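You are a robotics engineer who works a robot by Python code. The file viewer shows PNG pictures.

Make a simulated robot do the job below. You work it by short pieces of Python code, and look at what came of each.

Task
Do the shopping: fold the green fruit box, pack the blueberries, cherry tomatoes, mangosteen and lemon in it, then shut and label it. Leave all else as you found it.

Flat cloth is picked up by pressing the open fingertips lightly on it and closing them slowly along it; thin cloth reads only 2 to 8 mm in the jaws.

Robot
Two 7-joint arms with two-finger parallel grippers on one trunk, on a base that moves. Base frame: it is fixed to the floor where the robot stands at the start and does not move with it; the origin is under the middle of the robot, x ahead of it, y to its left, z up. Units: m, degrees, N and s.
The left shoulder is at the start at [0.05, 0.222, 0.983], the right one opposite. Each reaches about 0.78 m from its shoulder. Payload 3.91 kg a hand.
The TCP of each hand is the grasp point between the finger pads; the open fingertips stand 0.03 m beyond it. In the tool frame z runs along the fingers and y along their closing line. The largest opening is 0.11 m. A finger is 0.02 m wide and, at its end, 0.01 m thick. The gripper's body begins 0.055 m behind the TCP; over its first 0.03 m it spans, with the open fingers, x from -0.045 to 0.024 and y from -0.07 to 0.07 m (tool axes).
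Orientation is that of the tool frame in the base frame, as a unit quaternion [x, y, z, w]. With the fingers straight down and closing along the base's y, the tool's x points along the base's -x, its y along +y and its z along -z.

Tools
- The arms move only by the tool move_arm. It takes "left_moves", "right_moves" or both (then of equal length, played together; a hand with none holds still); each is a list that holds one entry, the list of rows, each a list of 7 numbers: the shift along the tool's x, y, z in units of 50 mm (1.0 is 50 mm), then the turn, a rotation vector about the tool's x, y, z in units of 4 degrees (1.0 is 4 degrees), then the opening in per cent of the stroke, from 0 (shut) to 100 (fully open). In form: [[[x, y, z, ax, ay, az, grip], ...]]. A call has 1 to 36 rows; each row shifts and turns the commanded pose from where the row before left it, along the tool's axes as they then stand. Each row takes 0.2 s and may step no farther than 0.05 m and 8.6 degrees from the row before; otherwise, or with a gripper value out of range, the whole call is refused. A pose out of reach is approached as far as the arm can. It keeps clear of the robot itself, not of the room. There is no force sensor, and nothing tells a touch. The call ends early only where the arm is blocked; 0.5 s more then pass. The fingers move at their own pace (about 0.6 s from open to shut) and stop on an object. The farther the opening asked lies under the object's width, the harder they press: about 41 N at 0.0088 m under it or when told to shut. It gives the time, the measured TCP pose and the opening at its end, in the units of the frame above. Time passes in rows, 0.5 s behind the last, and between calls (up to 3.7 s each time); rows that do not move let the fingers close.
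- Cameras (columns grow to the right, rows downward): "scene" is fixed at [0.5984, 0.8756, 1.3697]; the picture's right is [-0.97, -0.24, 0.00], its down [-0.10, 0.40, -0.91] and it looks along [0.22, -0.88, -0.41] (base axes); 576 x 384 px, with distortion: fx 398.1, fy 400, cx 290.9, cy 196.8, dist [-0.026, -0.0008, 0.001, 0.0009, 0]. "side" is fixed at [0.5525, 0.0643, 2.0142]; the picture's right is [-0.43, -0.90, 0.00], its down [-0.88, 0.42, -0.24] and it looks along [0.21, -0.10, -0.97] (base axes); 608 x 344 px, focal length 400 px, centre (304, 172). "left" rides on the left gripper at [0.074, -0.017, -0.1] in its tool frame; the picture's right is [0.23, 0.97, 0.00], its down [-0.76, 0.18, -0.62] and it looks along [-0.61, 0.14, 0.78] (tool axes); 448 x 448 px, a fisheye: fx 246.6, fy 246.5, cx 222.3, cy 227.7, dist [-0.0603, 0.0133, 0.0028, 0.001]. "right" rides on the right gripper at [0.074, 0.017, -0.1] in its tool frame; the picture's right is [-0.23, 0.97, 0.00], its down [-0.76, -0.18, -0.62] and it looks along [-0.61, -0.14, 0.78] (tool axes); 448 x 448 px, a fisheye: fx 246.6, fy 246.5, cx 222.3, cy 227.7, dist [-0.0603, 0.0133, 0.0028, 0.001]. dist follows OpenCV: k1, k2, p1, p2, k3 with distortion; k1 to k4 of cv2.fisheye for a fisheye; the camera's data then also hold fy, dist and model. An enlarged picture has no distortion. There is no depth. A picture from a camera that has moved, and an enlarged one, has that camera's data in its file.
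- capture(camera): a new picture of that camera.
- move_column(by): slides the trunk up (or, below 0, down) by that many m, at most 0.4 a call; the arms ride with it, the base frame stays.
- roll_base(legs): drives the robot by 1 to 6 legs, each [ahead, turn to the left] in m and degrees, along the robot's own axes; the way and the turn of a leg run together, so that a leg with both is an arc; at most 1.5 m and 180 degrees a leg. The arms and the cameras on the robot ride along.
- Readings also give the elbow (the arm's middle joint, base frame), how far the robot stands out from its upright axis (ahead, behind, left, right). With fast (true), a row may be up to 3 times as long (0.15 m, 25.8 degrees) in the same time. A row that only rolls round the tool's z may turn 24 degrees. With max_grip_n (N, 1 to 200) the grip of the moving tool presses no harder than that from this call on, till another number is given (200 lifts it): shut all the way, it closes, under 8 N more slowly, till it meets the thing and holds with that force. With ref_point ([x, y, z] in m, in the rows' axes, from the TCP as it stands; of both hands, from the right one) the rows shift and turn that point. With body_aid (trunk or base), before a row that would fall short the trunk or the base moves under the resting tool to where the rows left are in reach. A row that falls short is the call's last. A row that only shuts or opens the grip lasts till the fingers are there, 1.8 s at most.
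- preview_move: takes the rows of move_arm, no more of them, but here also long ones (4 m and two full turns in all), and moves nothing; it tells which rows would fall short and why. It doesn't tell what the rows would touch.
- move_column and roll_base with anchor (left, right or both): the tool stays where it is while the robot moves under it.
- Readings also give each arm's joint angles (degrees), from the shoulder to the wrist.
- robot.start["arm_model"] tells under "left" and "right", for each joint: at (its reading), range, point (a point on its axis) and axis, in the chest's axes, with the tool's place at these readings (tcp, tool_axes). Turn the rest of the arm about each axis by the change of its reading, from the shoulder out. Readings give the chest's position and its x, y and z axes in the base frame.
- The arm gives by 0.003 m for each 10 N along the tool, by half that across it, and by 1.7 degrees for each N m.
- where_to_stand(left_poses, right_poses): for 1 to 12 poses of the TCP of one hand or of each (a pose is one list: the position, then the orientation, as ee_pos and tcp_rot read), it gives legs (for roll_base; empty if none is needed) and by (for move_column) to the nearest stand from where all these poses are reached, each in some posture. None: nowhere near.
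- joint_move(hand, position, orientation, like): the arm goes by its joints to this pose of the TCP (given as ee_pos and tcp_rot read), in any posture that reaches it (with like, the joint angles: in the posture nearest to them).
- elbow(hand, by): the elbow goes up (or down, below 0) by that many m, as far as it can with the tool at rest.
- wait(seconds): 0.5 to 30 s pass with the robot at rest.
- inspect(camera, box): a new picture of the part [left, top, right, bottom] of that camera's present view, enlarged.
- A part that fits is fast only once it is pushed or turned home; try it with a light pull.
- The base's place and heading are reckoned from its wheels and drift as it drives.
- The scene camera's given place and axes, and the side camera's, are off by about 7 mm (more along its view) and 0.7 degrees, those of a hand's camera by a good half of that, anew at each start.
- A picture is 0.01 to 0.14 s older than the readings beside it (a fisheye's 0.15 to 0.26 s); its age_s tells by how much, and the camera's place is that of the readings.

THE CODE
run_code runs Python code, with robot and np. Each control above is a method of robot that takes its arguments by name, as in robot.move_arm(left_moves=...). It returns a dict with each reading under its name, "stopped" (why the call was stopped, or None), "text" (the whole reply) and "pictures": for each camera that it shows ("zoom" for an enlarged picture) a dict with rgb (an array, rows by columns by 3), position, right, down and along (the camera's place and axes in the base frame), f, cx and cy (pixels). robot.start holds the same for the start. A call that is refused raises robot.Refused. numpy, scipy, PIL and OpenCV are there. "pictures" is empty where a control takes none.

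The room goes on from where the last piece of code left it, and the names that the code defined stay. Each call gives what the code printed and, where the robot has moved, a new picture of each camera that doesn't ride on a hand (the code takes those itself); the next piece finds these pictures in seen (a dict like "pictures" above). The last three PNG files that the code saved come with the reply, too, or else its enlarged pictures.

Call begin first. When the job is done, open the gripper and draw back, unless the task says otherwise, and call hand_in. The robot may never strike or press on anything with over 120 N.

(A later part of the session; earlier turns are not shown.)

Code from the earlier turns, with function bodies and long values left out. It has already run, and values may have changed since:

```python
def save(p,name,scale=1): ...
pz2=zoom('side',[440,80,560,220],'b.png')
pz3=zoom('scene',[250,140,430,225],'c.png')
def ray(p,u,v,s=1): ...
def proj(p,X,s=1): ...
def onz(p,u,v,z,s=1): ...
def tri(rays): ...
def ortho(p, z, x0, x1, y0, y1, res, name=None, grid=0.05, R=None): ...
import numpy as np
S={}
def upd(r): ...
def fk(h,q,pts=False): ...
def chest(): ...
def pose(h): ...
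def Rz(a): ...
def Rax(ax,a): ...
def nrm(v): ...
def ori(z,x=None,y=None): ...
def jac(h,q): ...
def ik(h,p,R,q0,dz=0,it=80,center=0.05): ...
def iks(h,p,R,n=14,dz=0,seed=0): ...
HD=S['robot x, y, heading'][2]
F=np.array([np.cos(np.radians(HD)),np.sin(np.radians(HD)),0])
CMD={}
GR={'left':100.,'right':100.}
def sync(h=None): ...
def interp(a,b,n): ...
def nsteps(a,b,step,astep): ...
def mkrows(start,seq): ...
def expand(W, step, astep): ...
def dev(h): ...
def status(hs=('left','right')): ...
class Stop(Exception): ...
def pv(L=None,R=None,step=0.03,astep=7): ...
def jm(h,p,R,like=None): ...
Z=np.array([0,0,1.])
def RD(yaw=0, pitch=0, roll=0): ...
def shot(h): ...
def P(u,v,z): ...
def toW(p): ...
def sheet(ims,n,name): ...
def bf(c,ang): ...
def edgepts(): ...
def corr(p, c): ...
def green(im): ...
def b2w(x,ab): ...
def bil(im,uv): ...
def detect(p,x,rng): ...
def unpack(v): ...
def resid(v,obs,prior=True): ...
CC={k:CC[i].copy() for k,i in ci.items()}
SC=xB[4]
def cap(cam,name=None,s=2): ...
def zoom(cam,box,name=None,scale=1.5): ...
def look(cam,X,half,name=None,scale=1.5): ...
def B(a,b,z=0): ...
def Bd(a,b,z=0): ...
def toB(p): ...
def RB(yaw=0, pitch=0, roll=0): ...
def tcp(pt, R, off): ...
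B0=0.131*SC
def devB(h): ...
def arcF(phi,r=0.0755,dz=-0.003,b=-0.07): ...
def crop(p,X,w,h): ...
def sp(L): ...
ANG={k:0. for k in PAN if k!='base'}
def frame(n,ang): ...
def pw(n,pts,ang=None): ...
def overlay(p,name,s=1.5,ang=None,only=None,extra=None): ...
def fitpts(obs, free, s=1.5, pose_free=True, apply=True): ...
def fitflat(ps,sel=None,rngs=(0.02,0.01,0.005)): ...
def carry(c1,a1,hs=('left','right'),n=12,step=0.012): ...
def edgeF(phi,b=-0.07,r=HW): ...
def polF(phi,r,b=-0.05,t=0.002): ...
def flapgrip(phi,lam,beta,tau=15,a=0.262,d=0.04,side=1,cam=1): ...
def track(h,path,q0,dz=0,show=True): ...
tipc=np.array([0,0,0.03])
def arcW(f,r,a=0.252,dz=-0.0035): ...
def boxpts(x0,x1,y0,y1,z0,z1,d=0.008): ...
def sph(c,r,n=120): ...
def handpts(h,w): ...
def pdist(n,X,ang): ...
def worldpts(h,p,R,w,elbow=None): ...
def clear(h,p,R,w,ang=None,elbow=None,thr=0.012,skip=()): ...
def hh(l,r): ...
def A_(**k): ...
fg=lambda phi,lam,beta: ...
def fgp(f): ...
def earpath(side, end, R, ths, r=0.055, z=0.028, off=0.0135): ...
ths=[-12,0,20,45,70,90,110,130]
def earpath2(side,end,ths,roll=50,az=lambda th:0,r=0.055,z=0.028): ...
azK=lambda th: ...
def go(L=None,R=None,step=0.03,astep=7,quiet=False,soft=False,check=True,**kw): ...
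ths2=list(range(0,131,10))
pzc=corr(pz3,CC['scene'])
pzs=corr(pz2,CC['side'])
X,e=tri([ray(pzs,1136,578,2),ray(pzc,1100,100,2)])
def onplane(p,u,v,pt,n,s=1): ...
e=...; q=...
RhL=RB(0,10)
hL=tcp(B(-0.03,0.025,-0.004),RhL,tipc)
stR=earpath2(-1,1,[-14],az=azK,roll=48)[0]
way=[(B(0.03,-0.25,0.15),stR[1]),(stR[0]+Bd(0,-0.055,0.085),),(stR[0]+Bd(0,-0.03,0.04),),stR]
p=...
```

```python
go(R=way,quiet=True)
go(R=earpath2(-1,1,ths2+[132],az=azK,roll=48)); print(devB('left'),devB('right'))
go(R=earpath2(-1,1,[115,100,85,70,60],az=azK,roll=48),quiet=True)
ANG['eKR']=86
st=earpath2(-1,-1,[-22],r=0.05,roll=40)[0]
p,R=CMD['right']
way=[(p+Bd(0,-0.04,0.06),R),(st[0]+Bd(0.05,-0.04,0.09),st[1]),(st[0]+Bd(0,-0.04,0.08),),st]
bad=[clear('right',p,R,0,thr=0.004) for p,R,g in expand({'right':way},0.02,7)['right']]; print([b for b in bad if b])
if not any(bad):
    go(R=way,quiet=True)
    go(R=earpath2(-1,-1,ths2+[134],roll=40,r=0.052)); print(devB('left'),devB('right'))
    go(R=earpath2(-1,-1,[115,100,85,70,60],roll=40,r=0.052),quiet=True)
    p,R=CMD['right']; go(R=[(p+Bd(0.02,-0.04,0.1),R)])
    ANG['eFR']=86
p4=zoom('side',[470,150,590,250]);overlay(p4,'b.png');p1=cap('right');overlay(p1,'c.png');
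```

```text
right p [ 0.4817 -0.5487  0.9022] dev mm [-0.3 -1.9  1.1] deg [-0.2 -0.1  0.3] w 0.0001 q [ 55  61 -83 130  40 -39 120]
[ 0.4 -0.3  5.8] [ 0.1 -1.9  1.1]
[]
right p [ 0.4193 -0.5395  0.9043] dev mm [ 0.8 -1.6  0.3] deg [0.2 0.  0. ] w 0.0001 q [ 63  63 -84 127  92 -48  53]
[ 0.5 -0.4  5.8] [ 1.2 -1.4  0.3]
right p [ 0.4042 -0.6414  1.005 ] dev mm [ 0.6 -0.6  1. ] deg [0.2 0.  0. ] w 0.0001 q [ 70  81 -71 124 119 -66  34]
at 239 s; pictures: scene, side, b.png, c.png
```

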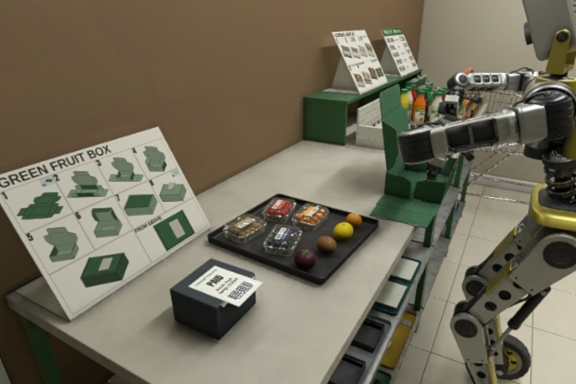

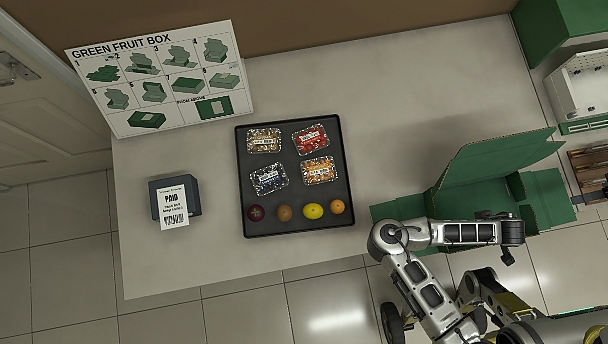

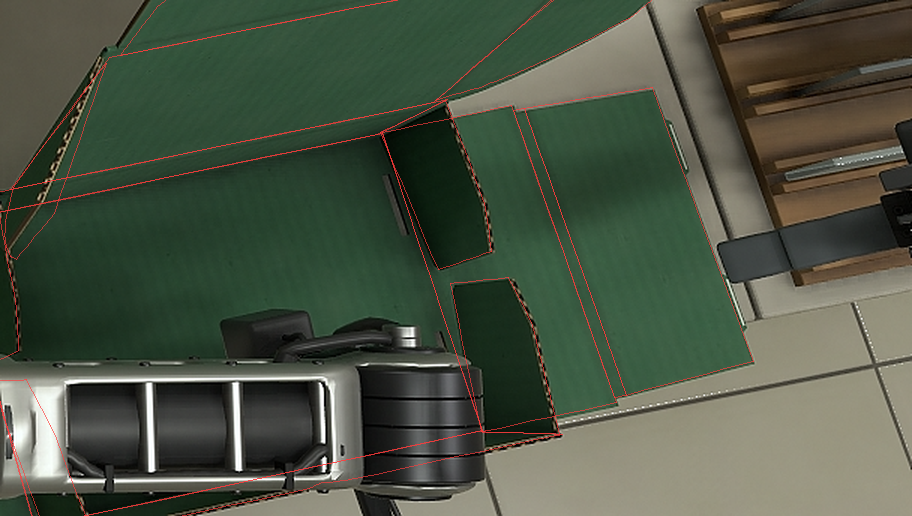

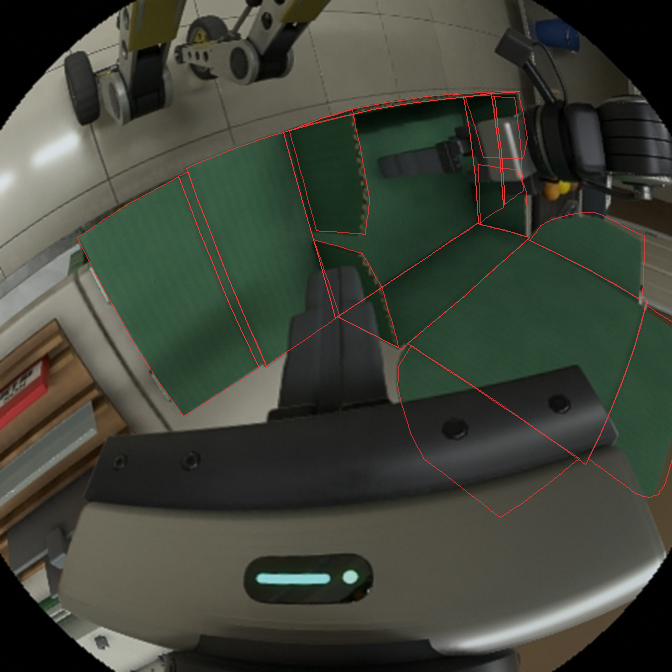

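```python
ANG.update(eFR=85,F=85)
hL=tcp(B(0.0,0.058,-0.004),RhL,tipc); print(clear('left',hL,RhL,0.06,thr=.02))
go(L=[(CMD['left'][0]+Z*0.02,),(hL+Z*0.02,RhL,55)],quiet=True)
go(L=[(hL,)],step=0.01)
carry(P(0.345,0.02,0),HD+0.3,hs=('left',),n=3)
LS=(0.2105-0.131)*SC; LP=0.007*SC; LI=(0.295-0.2175)*SC
def e2(a): return np.array([np.cos(np.radians(a)),np.sin(np.radians(a))])
def Ipt(sg,ro,d):
    return np.array([0,-0.0015])+LS*e2(sg)+LP*e2(sg+ro/2)+d*e2(sg+ro)+0.0015*e2(sg+ro-90), e2(sg+ro-90)
def Spt(sg,h): return np.array([0,-0.0015])+h*e2(sg)+0.0015*e2(sg-90)
def W2(side,a,yz): return B(a,side*(B0+yz[0]),yz[1])
def D2(side,yz): return Bd(0,side*yz[0],yz[1])
def Rside(side,al,az=0,pitch=0): return Rz(side*az)@RB(0,pitch,-side*al)
def pushI(side,sg,ro,al,az,a,w,d=0.056):
    R=Rside(side,al,az); psi=sg+ro
    if psi<=90-al:
        C,n=Ipt(sg,ro,LI); return tcp(W2(side,a,C),R,[0,-side*(w/2+0.010),0.03-(LI-d)]),R,w/0.11*100
    C,n=Ipt(sg,ro,d); n3=D2(side,n); ny=n3@R[:,1]*(-side)
    return tcp(W2(side,a,C)+n3*(0.01*abs(n3@R[:,0])),R,[0,-side*(w/2+0.005-0.005*np.clip(ny*5,-1,1)),0.03]),R,w/0.11*100
def wedge(side,sg,ro,a=0.0,d=0.052,h=0.03,extra=0.0):
    Ci,_=Ipt(sg,ro,d); Co=Spt(sg,h); v=Co-Ci; w=np.linalg.norm(v); al=np.degrees(np.arctan2(-v[1],v[0]))
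    R=Rside(side,al); return tcp(W2(side,a,(Ci+Co)/2),R,tipc),R,max(0,(w+extra)/0.11*100)
def sideang(side,sg,ro):
    n='L' if side>0 else 'R'; return A_(**{'S'+n:sg,'P'+n:ro/2,'I'+n:ro/2})
p4=zoom('side',[370,160,590,290]);overlay(p4,'b.png');p1=cap('right');overlay(p1,'c.png');
```

```text
['fing-table -3', 'fing-base -1', 'body-eFL 12', 'body-eKL 19']
left p [ 0.4934 -0.3711  0.8834] dev mm [-0.4  2.3  4.9] deg [ 0.  -0.3  0.1] w 0.0607 q [ 74  31 -93 122  62 -88  93]
left p [ 0.4822 -0.3657  0.8846] dev mm [ 2.3 -1.2  6.1] deg [-0.3 -0.8  0.2] w 0.0607 q [ 73  32 -93 125  60 -89  94]
at 242 s; pictures: scene, side, b.png, c.png
```

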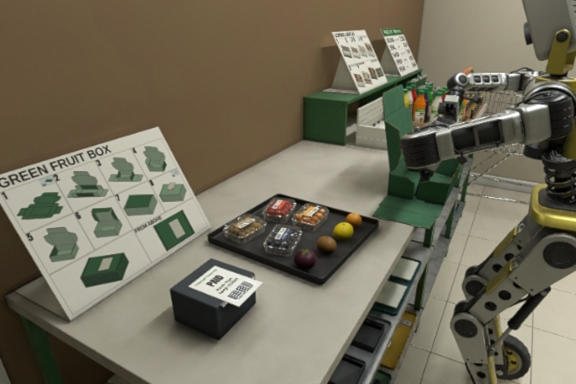

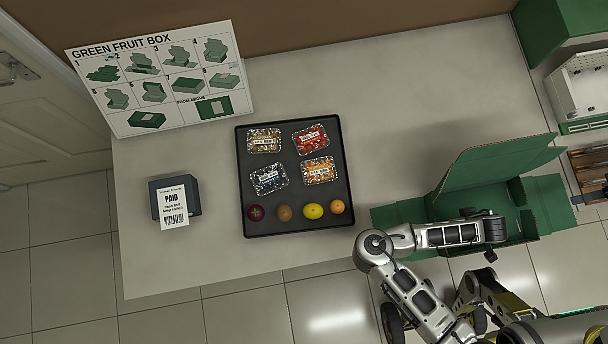

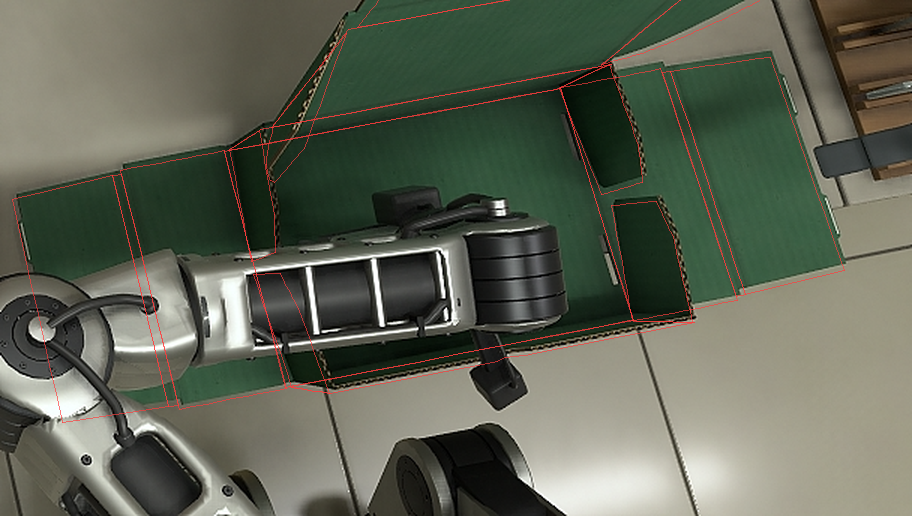

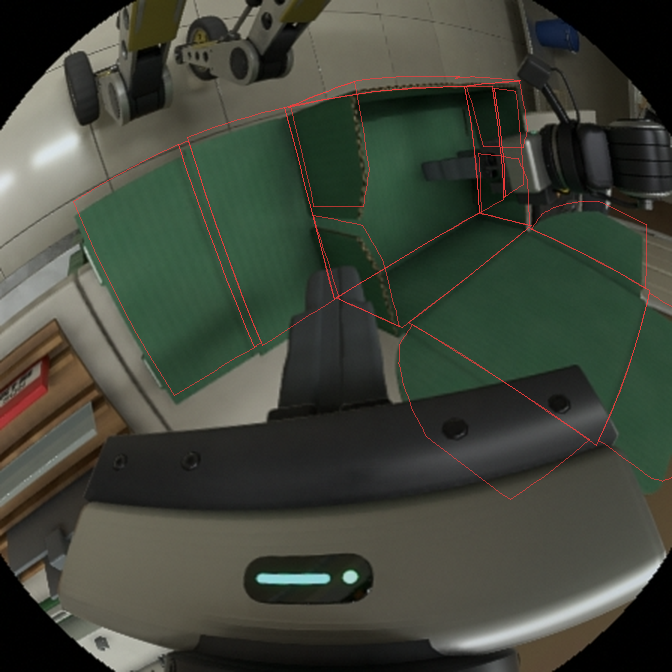

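```python
selS=lambda E:(np.abs(E[:,1])>0.213)&(np.abs(E[:,0])<0.087)
fitflat([p4,p1],sel=selS,rngs=(0.01,0.005))
def plan_side(side):
    ph1=[(0,0,45,25,-0.066),(4,4,45,25,-0.066),(9,9,45,25,-0.066),(15,15,45,22,-0.06),(22,21,45,15,-0.045),(30,25,45,8,-0.03),(40,28,45,0,-0.015),(50,30,43,0,-0.005),(60,32,41,0,0),(70,34,39,0,0),(80,36,37,0,0),(90,38,35,0,0),(90,46,33,0,0)]
    return ph1
def report(h,path,angs,q,other,skip=(),thr=0.008):
    for (p,R,g),ang in zip(path,angs):
        q,e,m,Pj=ik(h,p,R,q,center=0.02); w=g*0.0011; o='left' if h=='right' else 'right'
        me=(p,R,w,Pj[3]); ot=(*CMD[o],GR[o]*0.0011,np.array(S[o+'_elbow']))
        print(np.round(toB(p),3),'w%.3f'%w,np.round(q).astype(int),'ERR %.3f'%e if e>0.001 else '',clear(h,p,R,w,ang,Pj[3],thr=thr,skip=skip),hh(me,ot) if h=='left' else hh(ot,me))
    return q
side=-1; ph1=plan_side(side)
path1=[pushI(side,sg,ro,al,az,a,0) for sg,ro,al,az,a in ph1]
q=report('right',path1,[sideang(side,*s[:2]) for s in ph1],S['right_joint angles'],None)
ph2=[(90,46,33,0.11),(90,54,42,0.11),(90,62,50,0.105),(90,70,55,0.095)]
path2=[pushI(side,sg,ro,al,0,0,w) for sg,ro,al,w in ph2]
q=report('right',path2,[sideang(side,*s[:2]) for s in ph2],q,None)
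ros=[75,90,110,130,150,165,180]
path3=[wedge(side,90,ro) for ro in ros]
q=report('right',path3,[sideang(side,90,ro) for ro in ros],q,None)
```

```text
fit n [41, 21] rms 0.81 centre [0.3499 0.0166 0.853 ] ang rel 0.47
[-0.072 -0.303 -0.003] w0.000 [ 48  98 -94 124 132 -23   2]  ['fing-IR -1'] (0.289, 'body', 'fing')
[-0.072 -0.302  0.014] w0.000 [ 47 100 -90 126 131 -24   6]  ['fing-IR -1'] (0.284, 'body', 'fing')
[-0.072 -0.298  0.034] w0.000 [ 47 102 -87 129 128 -26  10]  ['fing-IR -1'] (0.275, 'body', 'fing')
[-0.065 -0.29   0.058] w0.000 [ 48 103 -82 131 126 -31  15]  ['fing-IR -1'] (0.263, 'body', 'fing')
[-0.049 -0.277  0.082] w0.000 [ 49  99 -74 129 125 -41  18]  ['fing-IR -1'] (0.247, 'body', 'fing')
[-0.034 -0.264  0.101] w0.000 [ 49  93 -66 126 125 -50  20]  ['fing-IR -1'] (0.234, 'body', 'fing')
[-0.015 -0.243  0.12 ] w0.000 [ 48  84 -58 121 123 -61  23]  ['fing-IR -1'] (0.215, 'body', 'fing')
[-0.005 -0.221  0.135] w0.000 [ 49  79 -53 123 117 -64  33]  ['fing-IR -1'] (0.193, 'body', 'fing')
[-0.    -0.196  0.145] w0.000 [ 51  73 -51 124 111 -68  43]  ['fing-IR -1'] (0.169, 'body', 'fing')
[-0.    -0.17   0.151] w0.000 [ 54  67 -52 126 106 -70  51]  ['fing-IR -1'] (0.143, 'body', 'fing')
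[ 0.    -0.144  0.151] w0.000 [ 58  61 -55 127 101 -72  59]  ['fing-IR -1'] (0.118, 'body', 'fing')
[-0.    -0.119  0.147] w0.000 [ 61  56 -59 127  96 -73  65]  ['fing-IR -1'] (0.093, 'body', 'fing')
[ 0.    -0.111  0.143] w0.000 [ 63  54 -61 127  94 -74  67]  ['fing-IR -1'] (0.086, 'body', 'fing')
[ 0.    -0.158  0.113] w0.110 [ 57  63 -60 126  96 -70  56]  ['fing-IR -1'] (0.086, 'body', 'fing')
[ 0.    -0.144  0.101] w0.110 [ 49  64 -58 125  99 -62  49]  ['fing-IR -1'] (0.075, 'body', 'fing')
[-0.    -0.133  0.089] w0.105 [ 41  63 -54 123 103 -55  41]  ['fing-IR -1'] (0.07, 'body', 'fing')
[ 0.    -0.125  0.081] w0.095 [ 35  61 -50 121 105 -53  36]  ['fing-eFR -1', 'fing-eKR -1', 'fing-SR -1', 'fing-IR -1'] (0.066, 'body', 'fing')
[ 0.    -0.126  0.082] w0.088 [ 36  60 -50 122 100 -56  42]  ['fing-eFR -1', 'fing-eKR -1', 'fing-SR -1', 'fing-IR -1'] (0.068, 'body', 'fing')
[-0.    -0.122  0.078] w0.080 [ 41  57 -53 123  92 -62  51]  ['fing-eFR -1', 'fing-eKR -1', 'fing-SR -1', 'fing-IR -1'] (0.064, 'body', 'fing')
[ 0.    -0.118  0.072] w0.067 [ 49  53 -59 124  83 -71  61]  ['fing-eFR -1', 'fing-eKR -1', 'fing-SR -1', 'fing-IR -0'] (0.066, 'body', 'fing')
[-0.    -0.117  0.066] w0.052 [ 57  48 -67 124  78 -80  70]  ['fing-eFR -1', 'fing-eKR -1', 'fing-SR -1', 'fing-IR -0'] (0.077, 'body', 'fing')
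[-0.    -0.117  0.061] w0.036 [ 66  42 -76 123  76 -88  77]  ['fing-eFR -1', 'fing-eKR -1', 'fing-SR -1', 'fing-PR 8', 'fing-IR -1'] (0.064, 'body', 'body')
[ 0.    -0.118  0.058] w0.023 [ 74  36 -86 120  76 -94  83]  ['fing-eFR -1', 'fing-eKR -0', 'fing-SR -1', 'fing-PR -0', 'fing-IR -1'] (0.053, 'body', 'body')
[-0.    -0.115  0.055] w0.011 [  84   22 -100  112   81 -102   91]  ['fing-eFR -1', 'fing-eKR -1', 'fing-SR -1', 'fing-PR -1', 'fing-IR -1'] (0.018, 'body', 'body')
at 242 s; pictures: none, as the robot has not moved
```

```python
def wedge(side,sg,ro,a=0.0,d=0.05,extra=0.0):
    Ci,_=Ipt(sg,ro,d); Co=Spt(sg,LS-d); v=Co-Ci; w=np.linalg.norm(v); al=np.degrees(np.arctan2(-v[1],v[0]))
    R=Rside(side,al); return tcp(W2(side,a,(Ci+Co)/2),R,tipc),R,max(0,(w+extra)/0.11*100)
p0,R0,_=path1[0]; up=-side*R0[:,1]
way=[(p0-0.09*R0[:,2]-0.008*up+Z*0.03,R0),(p0-0.06*R0[:,2]-0.008*up,),(p0-0.008*up,)]
bad=[clear('right',p,R,0,thr=0.004) for p,R,g in expand({'right':way},0.02,7)['right']]; print([b for b in bad if b], toW(np.vstack(list(worldpts('right',p0-0.008*up,R0,0).values()))).max(0))
go(R=way,step=0.025)
go(R=path1[:8],step=0.015); print(devB('right'),devB('left'))
ANG.update(sideang(side,*ph1[7][:2]))
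p4=zoom('side',[470,150,608,260]);overlay(p4,'b.png');p1=cap('right');overlay(p1,'c.png');
```

```text
[['fing-IR 1']] [ 0.3092 -0.262   1.0234]
right p [ 0.3233 -0.7063  0.8437] dev mm [ 0.2 -1.3 -0.5] deg [ 0.1 -0.1  0.2] w 0.0001 q [  62   98 -107  122  132  -25    1]
right p [ 0.4126 -0.6397  0.9869] dev mm [ 0.3 -1.  -0.7] deg [-0.3  0.1  0. ] w 0.0001 q [ 74  80 -81 122 120 -60  30]
[ 0.5 -0.9 -0.7] [ 2.4 -0.4  6. ]
at 249 s; pictures: scene, side, b.png, c.png
```

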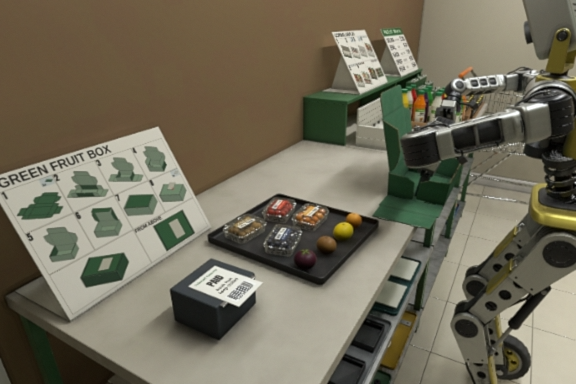

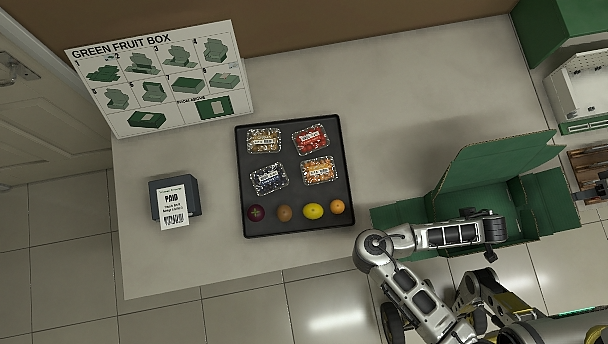

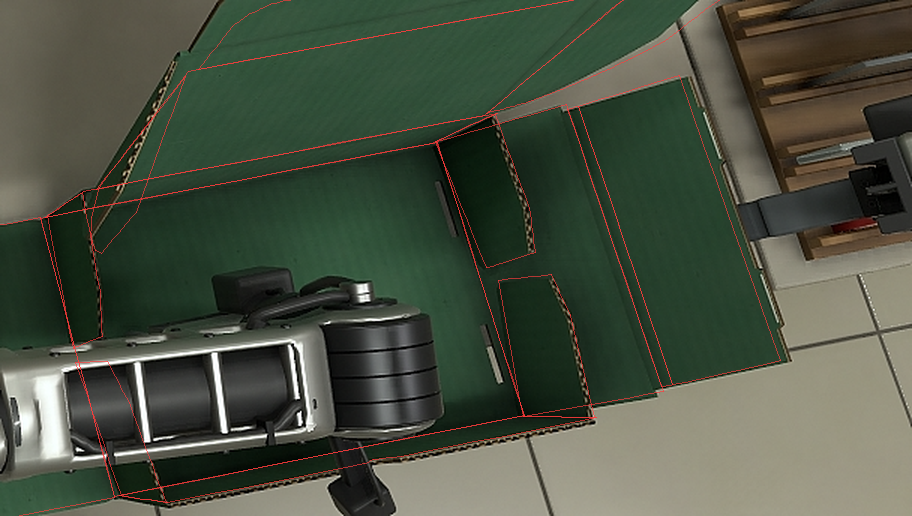

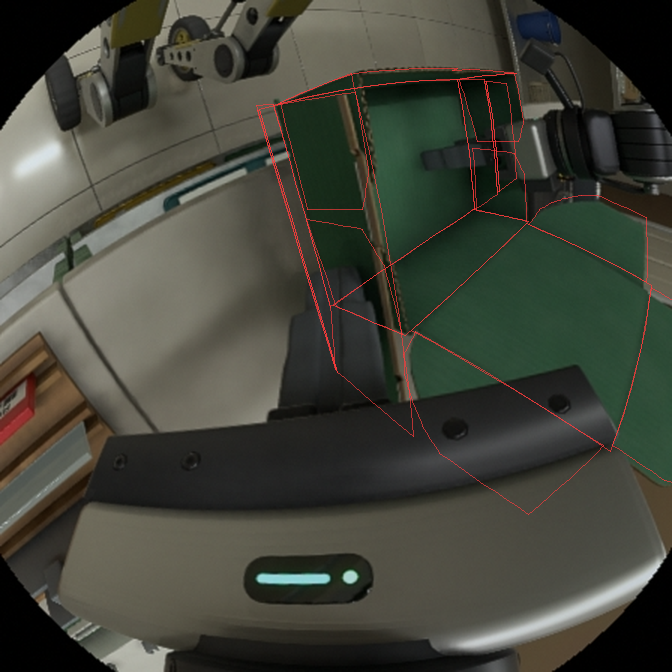

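```python
go(R=path1[8:],step=0.012); print(devB('right'),devB('left'))
ANG.update(sideang(side,*ph1[-1][:2]))
p4=zoom('side',[470,150,608,260]);overlay(p4,'b.png');p1=cap('right');overlay(p1,'c.png');p2=cap('left');overlay(p2,'a.png');
```

```text
right p [ 0.4462 -0.536   0.9973] dev mm [ 1.  -1.9  1.5] deg [-0.2  0.1 -0. ] w 0.0001 q [ 83  57 -85 126 100 -61  65]
[ 1.4 -1.5  1.5] [ 1.4 -1.5  5.8]
at 252 s; pictures: scene, side, b.png, c.png, a.png
```

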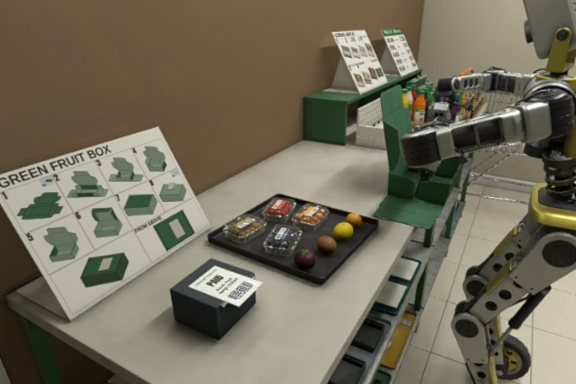

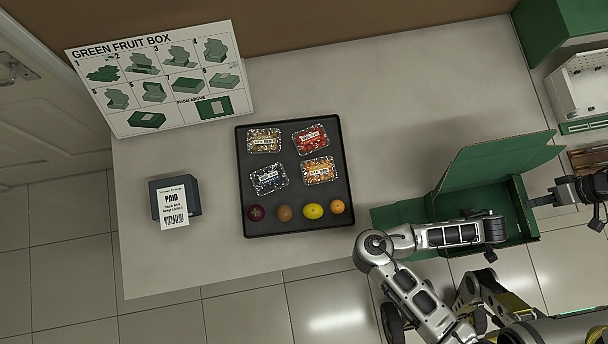

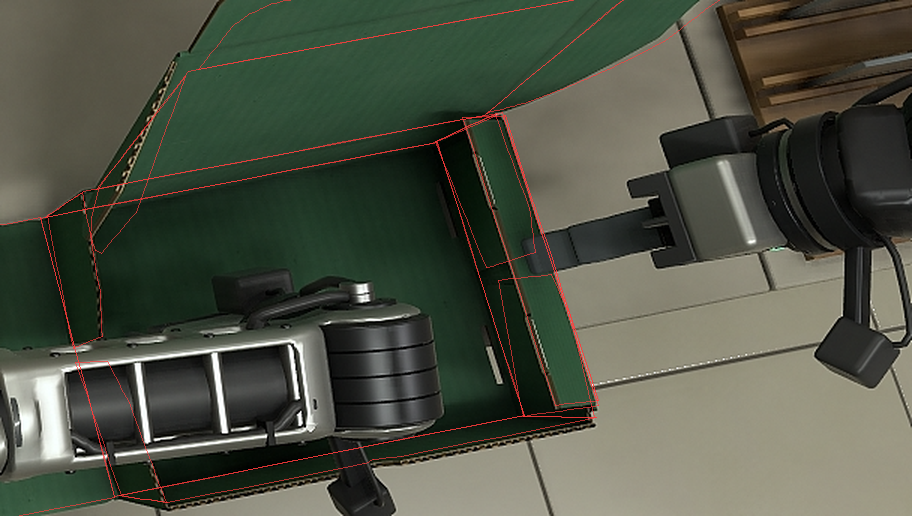

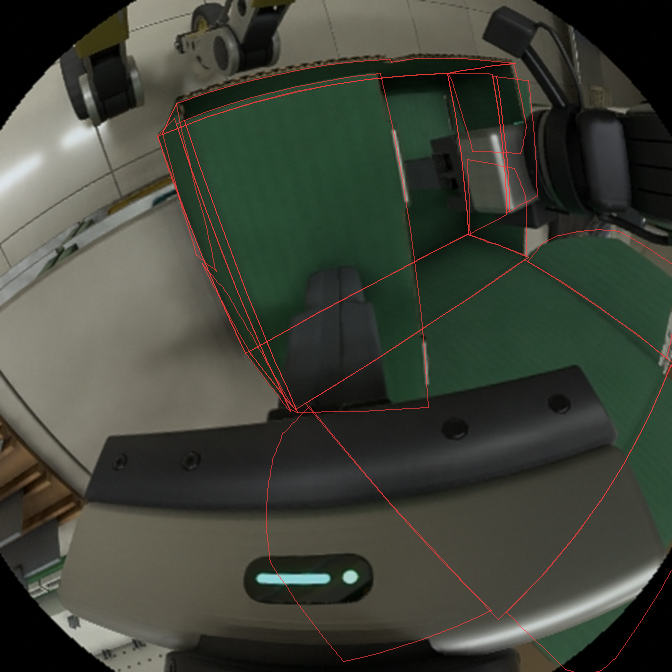

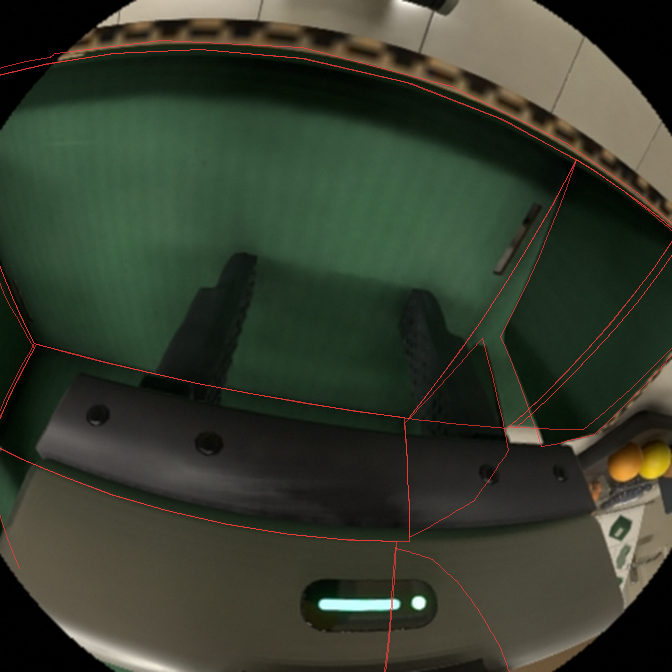

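```python
def lagged(path,g0):
    gs=[g0]+[x[2] for x in path]; return [(x[0],x[1],gs[i]) for i,x in enumerate(path)]+[path[-1]]
def open_on_flap(side,h):
    ws=np.linspace(0,0.11,19)[1:]
    pth=lagged([pushI(side,90,46,33,0,0,w) for w in ws],0)
    go(**{h:pth},quiet=True)
    go(**{h:[pushI(side,90,ro,al,0,0,w) for ro,al,w in ((50,37,.11),(54,42,.11),(58,46,.11),(62,50,.105),(66,52,.1))]})
open_on_flap(side,'R')
go(R=[wedge(side,90,ro,extra=e) for ro,e in((72,0.004),(80,0.001),(90,0))],step=0.01,max_grip_n=15); print(devB('right'),devB('left'))
ANG.update(sideang(side,90,90))
p4=zoom('side',[470,150,608,260]);overlay(p4,'b.png');p1=cap('right');overlay(p1,'c.png');
```

```text
right p [ 0.4417 -0.554   0.9392] dev mm [ 1.  -2.9  0.5] deg [ 0.2  0.1 -0.1] w 0.0998 q [ 64  67 -84 121 115 -42  32]
right p [ 0.4426 -0.547   0.9289] dev mm [ 0.5 -1.3 -0.2] deg [ 0.1 -0.2  0.2] w 0.08 q [ 69  64 -88 122 104 -44  44]
[ 0.8 -1.2 -0.2] [ 1.3 -1.5  5.8]
at 259 s; pictures: scene, side, b.png, c.png
```

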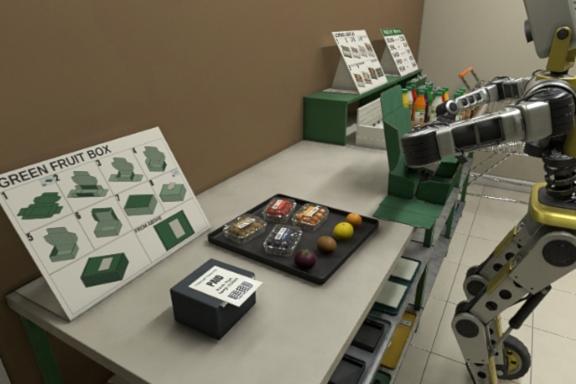

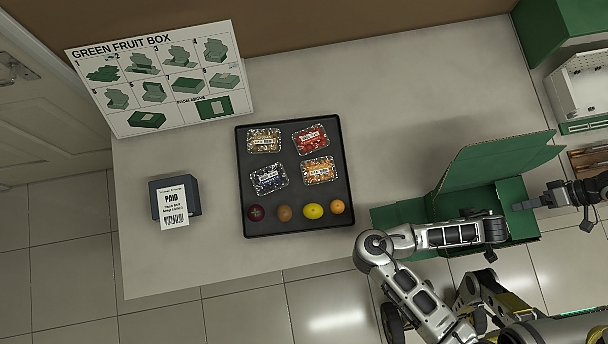

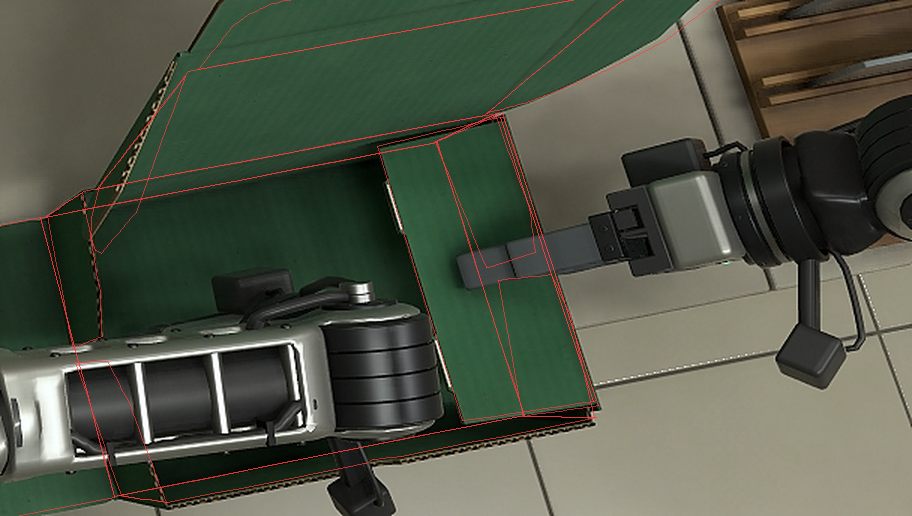

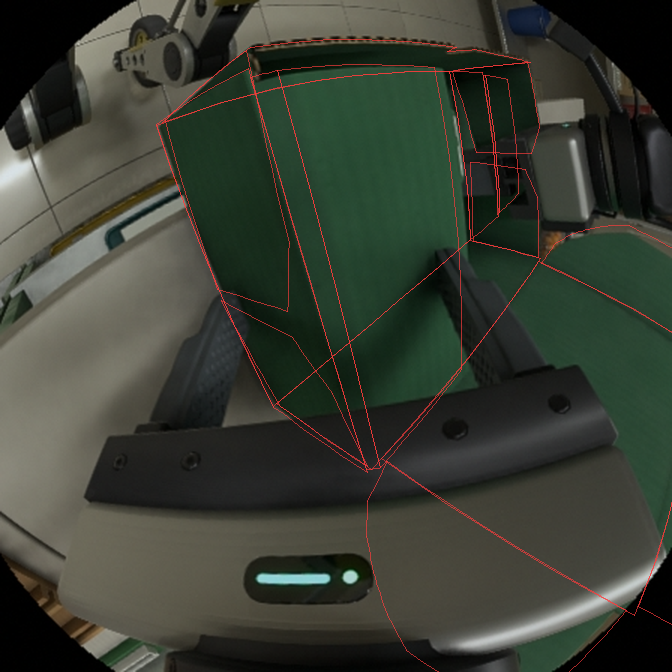

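```python
go(R=lagged([wedge(side,90,ro) for ro in np.arange(96,151,6)],GR['right']),step=0.01); print(devB('right'),devB('left'), GR['right']*0.0011)
ANG.update(sideang(side,90,150))
p4=zoom('side',[470,150,608,260]);overlay(p4,'b.png');p1=cap('right');overlay(p1,'c.png');
```

```text
right p [ 0.4433 -0.5448  0.9139] dev mm [ 0.5 -1.5  0.6] deg [ 0.3 -0.2 -0. ] w 0.0355 q [ 82  48 -96 123  83 -68  75]
[ 0.9 -1.4  0.6] [ 1.3 -1.5  5.8] 0.035662465703014005
at 262 s; pictures: scene, side, b.png, c.png
```

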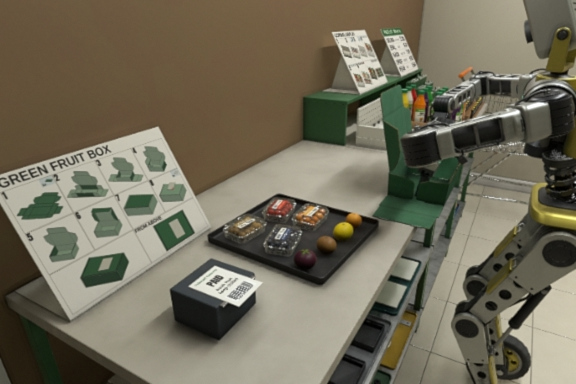

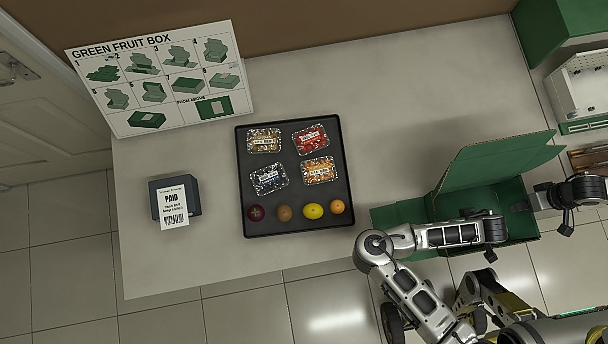

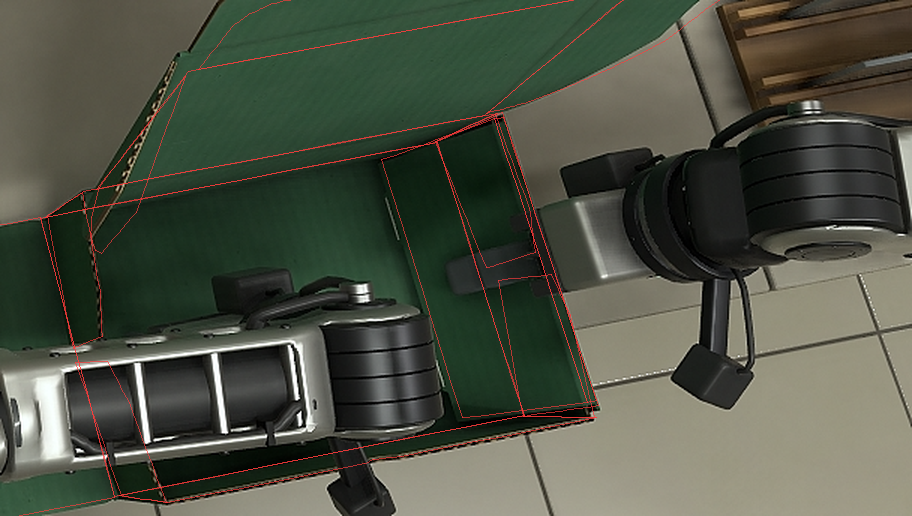

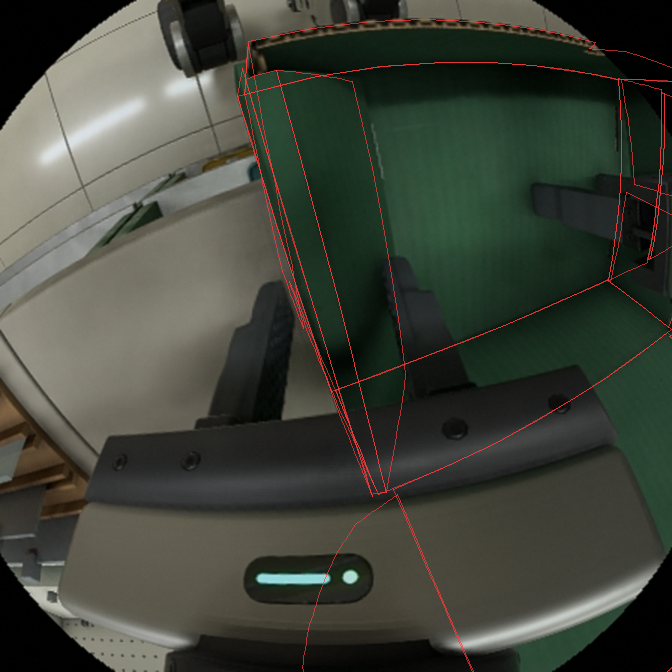

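```python
go(R=lagged([wedge(side,90,ro) for ro in np.arange(155,181,5)],GR['right']),step=0.01); print(devB('right'),devB('left'), GR['right']*0.0011)
go(R=[(None,None,0),(None,None,0),(None,None,0)],max_grip_n=15); print(devB('right'))
ANG.update(sideang(side,90,180))
p4=zoom('side',[480,170,560,250]);overlay(p4,'b.png',only=['base']);p1=cap('right');overlay(p1,'c.png',only=['base']);
```

```text
right p [ 0.4431 -0.5419  0.9134] dev mm [1.5 5.7 3.7] deg [ 1.2 -0.4  0.2] w 0.0226 q [ 86  38 -99 121  81 -80  83]
[-0.   5.9  3.7] [ 2.4 -3.4  5.1] 0.009882783713894712
right p [ 0.4431 -0.5419  0.9134] dev mm [1.5 5.7 3.7] deg [ 1.2 -0.4  0.2] w 0.0225 q [ 86  38 -99 121  81 -80  83]
[-0.   5.9  3.7]
at 265 s; pictures: scene, side, b.png, c.png
```

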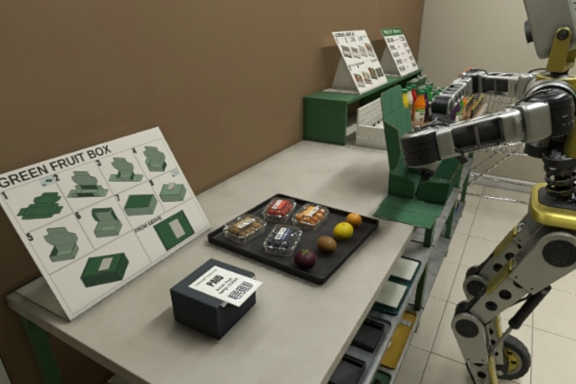

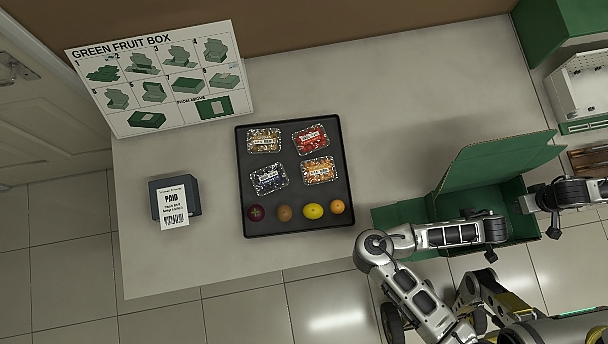

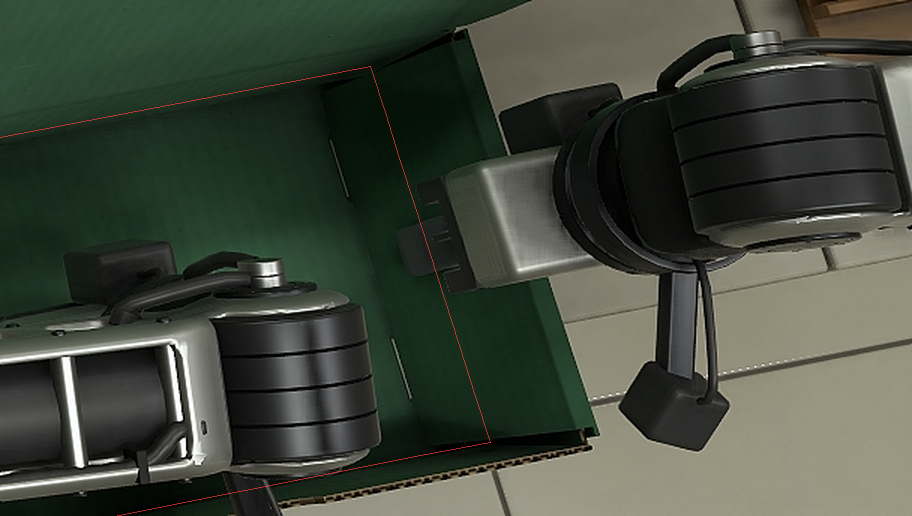

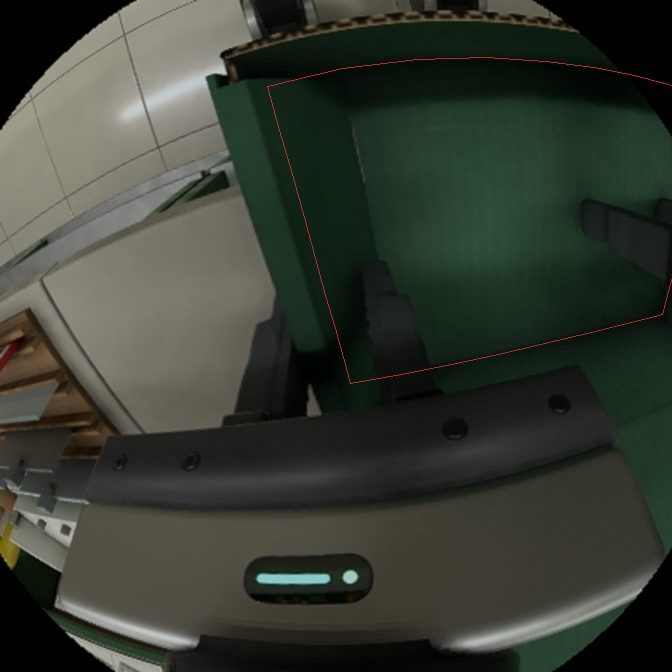

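```python
pz_=zoom('right',[195,30,285,140],'a.png',1.5); print({k:v for k,v in pz_.items() if k!='rgb'})
for n in (22,30):
    go(R=[(None,None,0),(None,None,0),(None,None,0)],max_grip_n=n); print(n,devB('right'),devB('left'))
    if S['right_gripper_width']<0.012: break
p4=zoom('side',[480,170,560,250]);overlay(p4,'b.png',only=['base']);p1=cap('right');overlay(p1,'c.png',only=['base']);
```

```text
{'position': array([ 0.3752, -0.5114,  1.0148]), 'right': array([0.4611, 0.887 , 0.0239]), 'down': array([ 0.6896, -0.3752,  0.6194]), 'along': array([ 0.5584, -0.2691, -0.7847]), 'f': 587.4, 'cx': 162.6, 'cy': 668.2, 'age_s': 0.174, 'cam': 'right'}
right p [ 0.4431 -0.542   0.9134] dev mm [1.5 5.6 3.7] deg [ 1.2 -0.4  0.2] w 0.0225 q [ 86  38 -99 121  81 -80  83]
22 [-0.   5.8  3.7] [ 2.5 -3.5  5.1]
right p [ 0.443  -0.5422  0.9134] dev mm [1.4 5.4 3.7] deg [ 1.3 -0.4  0.2] w 0.022 q [ 86  38 -99 121  81 -80  83]
30 [-0.1  5.6  3.7] [ 2.5 -3.5  5.1]
at 266 s; pictures: scene, side, a.png, b.png, c.png
```

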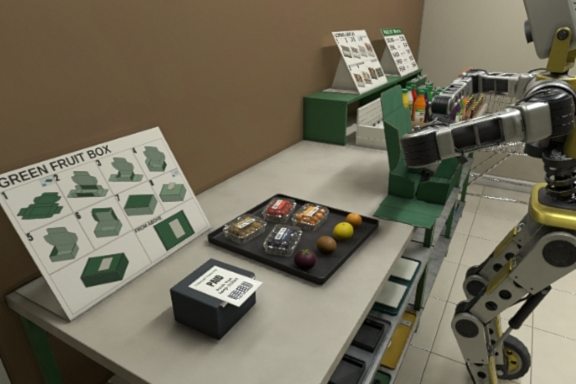

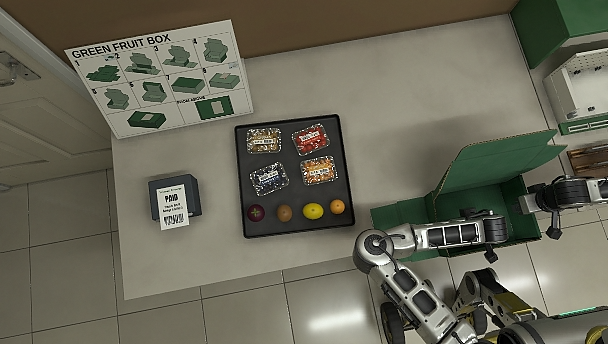

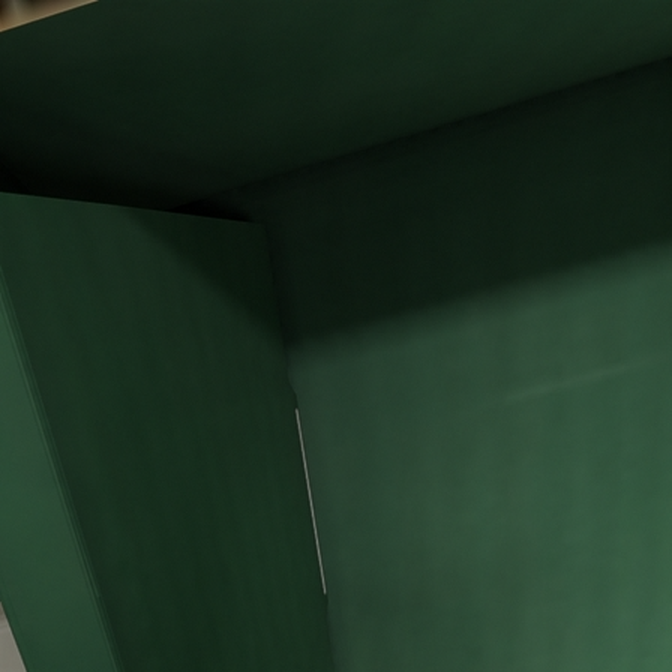

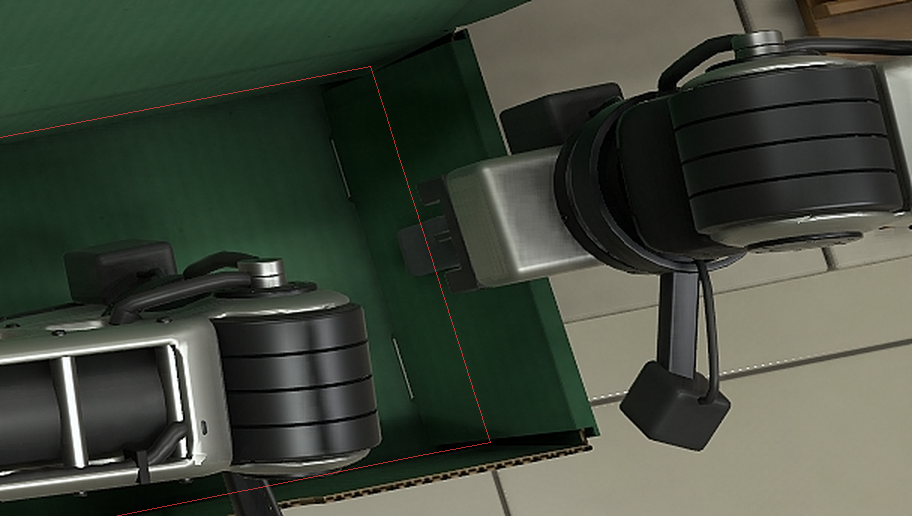

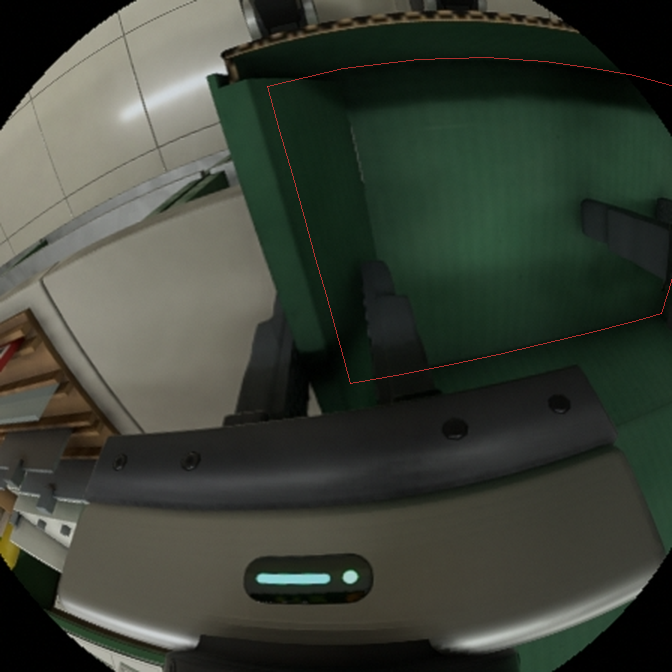

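```python
def pinch(side,w,al,zo,a=0.0,y0=0.0015):
    R=Rside(side,al); return tcp(W2(side,a,(y0,zo)),R,[0,side*w/2,0.03]),R
go(R=[pinch(side,0.030,8,0.027)+(0.032/0.0011,),(None,None,0.032/0.0011)],quiet=True,max_grip_n=40)
go(R=[pinch(side,0.036,8,0.016)+(0.038/0.0011,),pinch(side,0.040,4,0.004)+(0.042/0.0011,)],step=0.008); print(devB('right'),devB('left'))
go(R=[pinch(side,0.034,2,0.004)+(0.036/0.0011,),pinch(side,0.028,0,0.004)+(0.03/0.0011,),(None,None,0.024/0.0011)],quiet=True); print(S['right_gripper_width'],devB('right'))
go(R=[pinch(side,0.024,0,0.004)+(0,),(None,None,0),(None,None,0)],max_grip_n=200); print(devB('right'),devB('left'))
p4=zoom('side',[480,170,560,250]);overlay(p4,'b.png',only=['base']);p1=cap('right');overlay(p1,'c.png',only=['base']);
```

```text
right p [ 0.4451 -0.5368  0.887 ] dev mm [ 0.2 -1.7 -1.3] deg [ 0.4 -0.1  0.1] w 0.0423 q [  82   38 -100  120   77  -76   82]
[ 0.6 -1.6 -1.3] [ 2.5 -3.5  5.1]
0.0269 [ 0.2 -1.5  0.2]
right p [ 0.4423 -0.5465  0.8892] dev mm [-1.1 -5.7  2.2] deg [-0.3  0.  -0.1] w 0.0089 q [  84   37 -102  119   78  -79   83]
[ 0.4 -5.8  2.2] [ 0.2 -0.8  5.8]
at 270 s; pictures: scene, side, b.png, c.png
```

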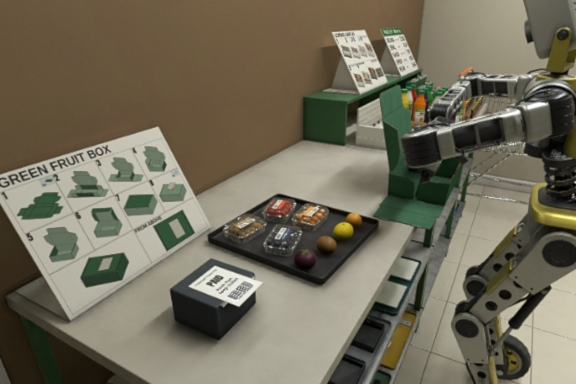

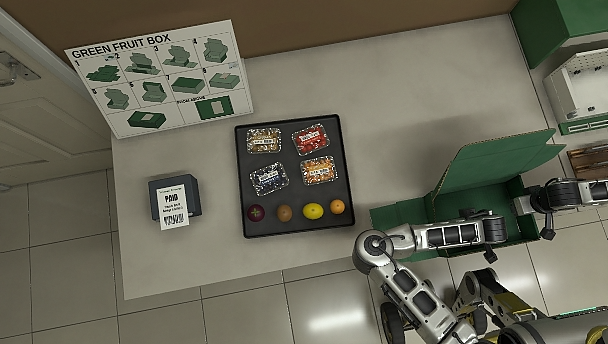

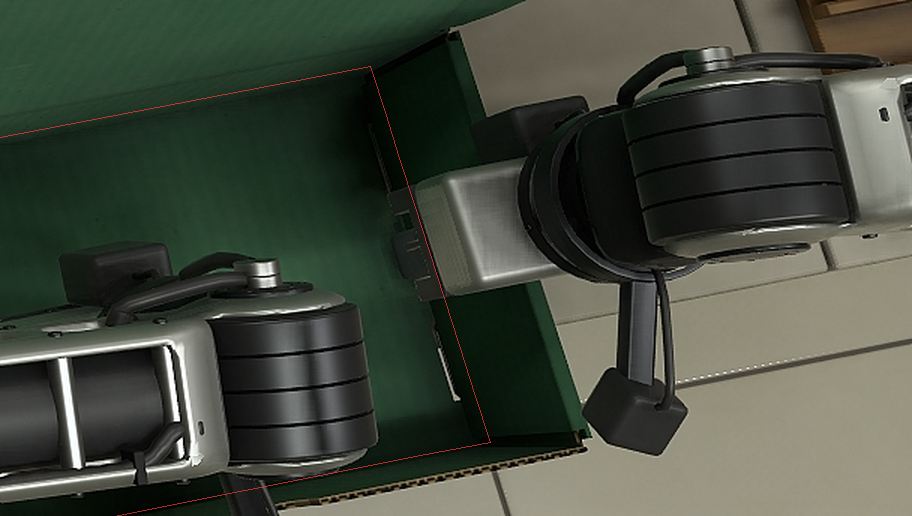

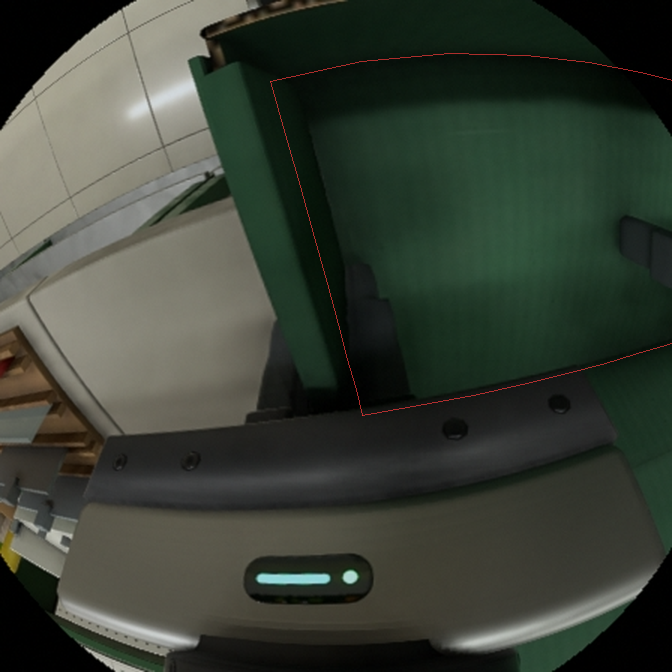

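```python
go(R=[pinch(side,0.010,0,0.004)+(0,),(None,None,0)],quiet=True); print(devB('right'))
go(R=[(None,None,12),(None,None,25),(None,None,45),(None,None,45)],quiet=True)
p,R=CMD['right']; go(R=[(p+Z*0.10,),(p+Z*0.16+Bd(-0.01,0.0),RB(0,0,25))])
p4=zoom('side',[480,170,560,250]);overlay(p4,'b.png',only=['base']);p1=cap('right');overlay(p1,'c.png',only=['base']);
```

```text
[0.3 0.9 2.2]
right p [ 0.431  -0.5475  1.0476] dev mm [-1.  -2.5  0.6] deg [ 0.1 -0.2 -0.2] w 0.0499 q [ 91  56 -81 128 104 -74  72]
at 275 s; pictures: scene, side, b.png, c.png
```

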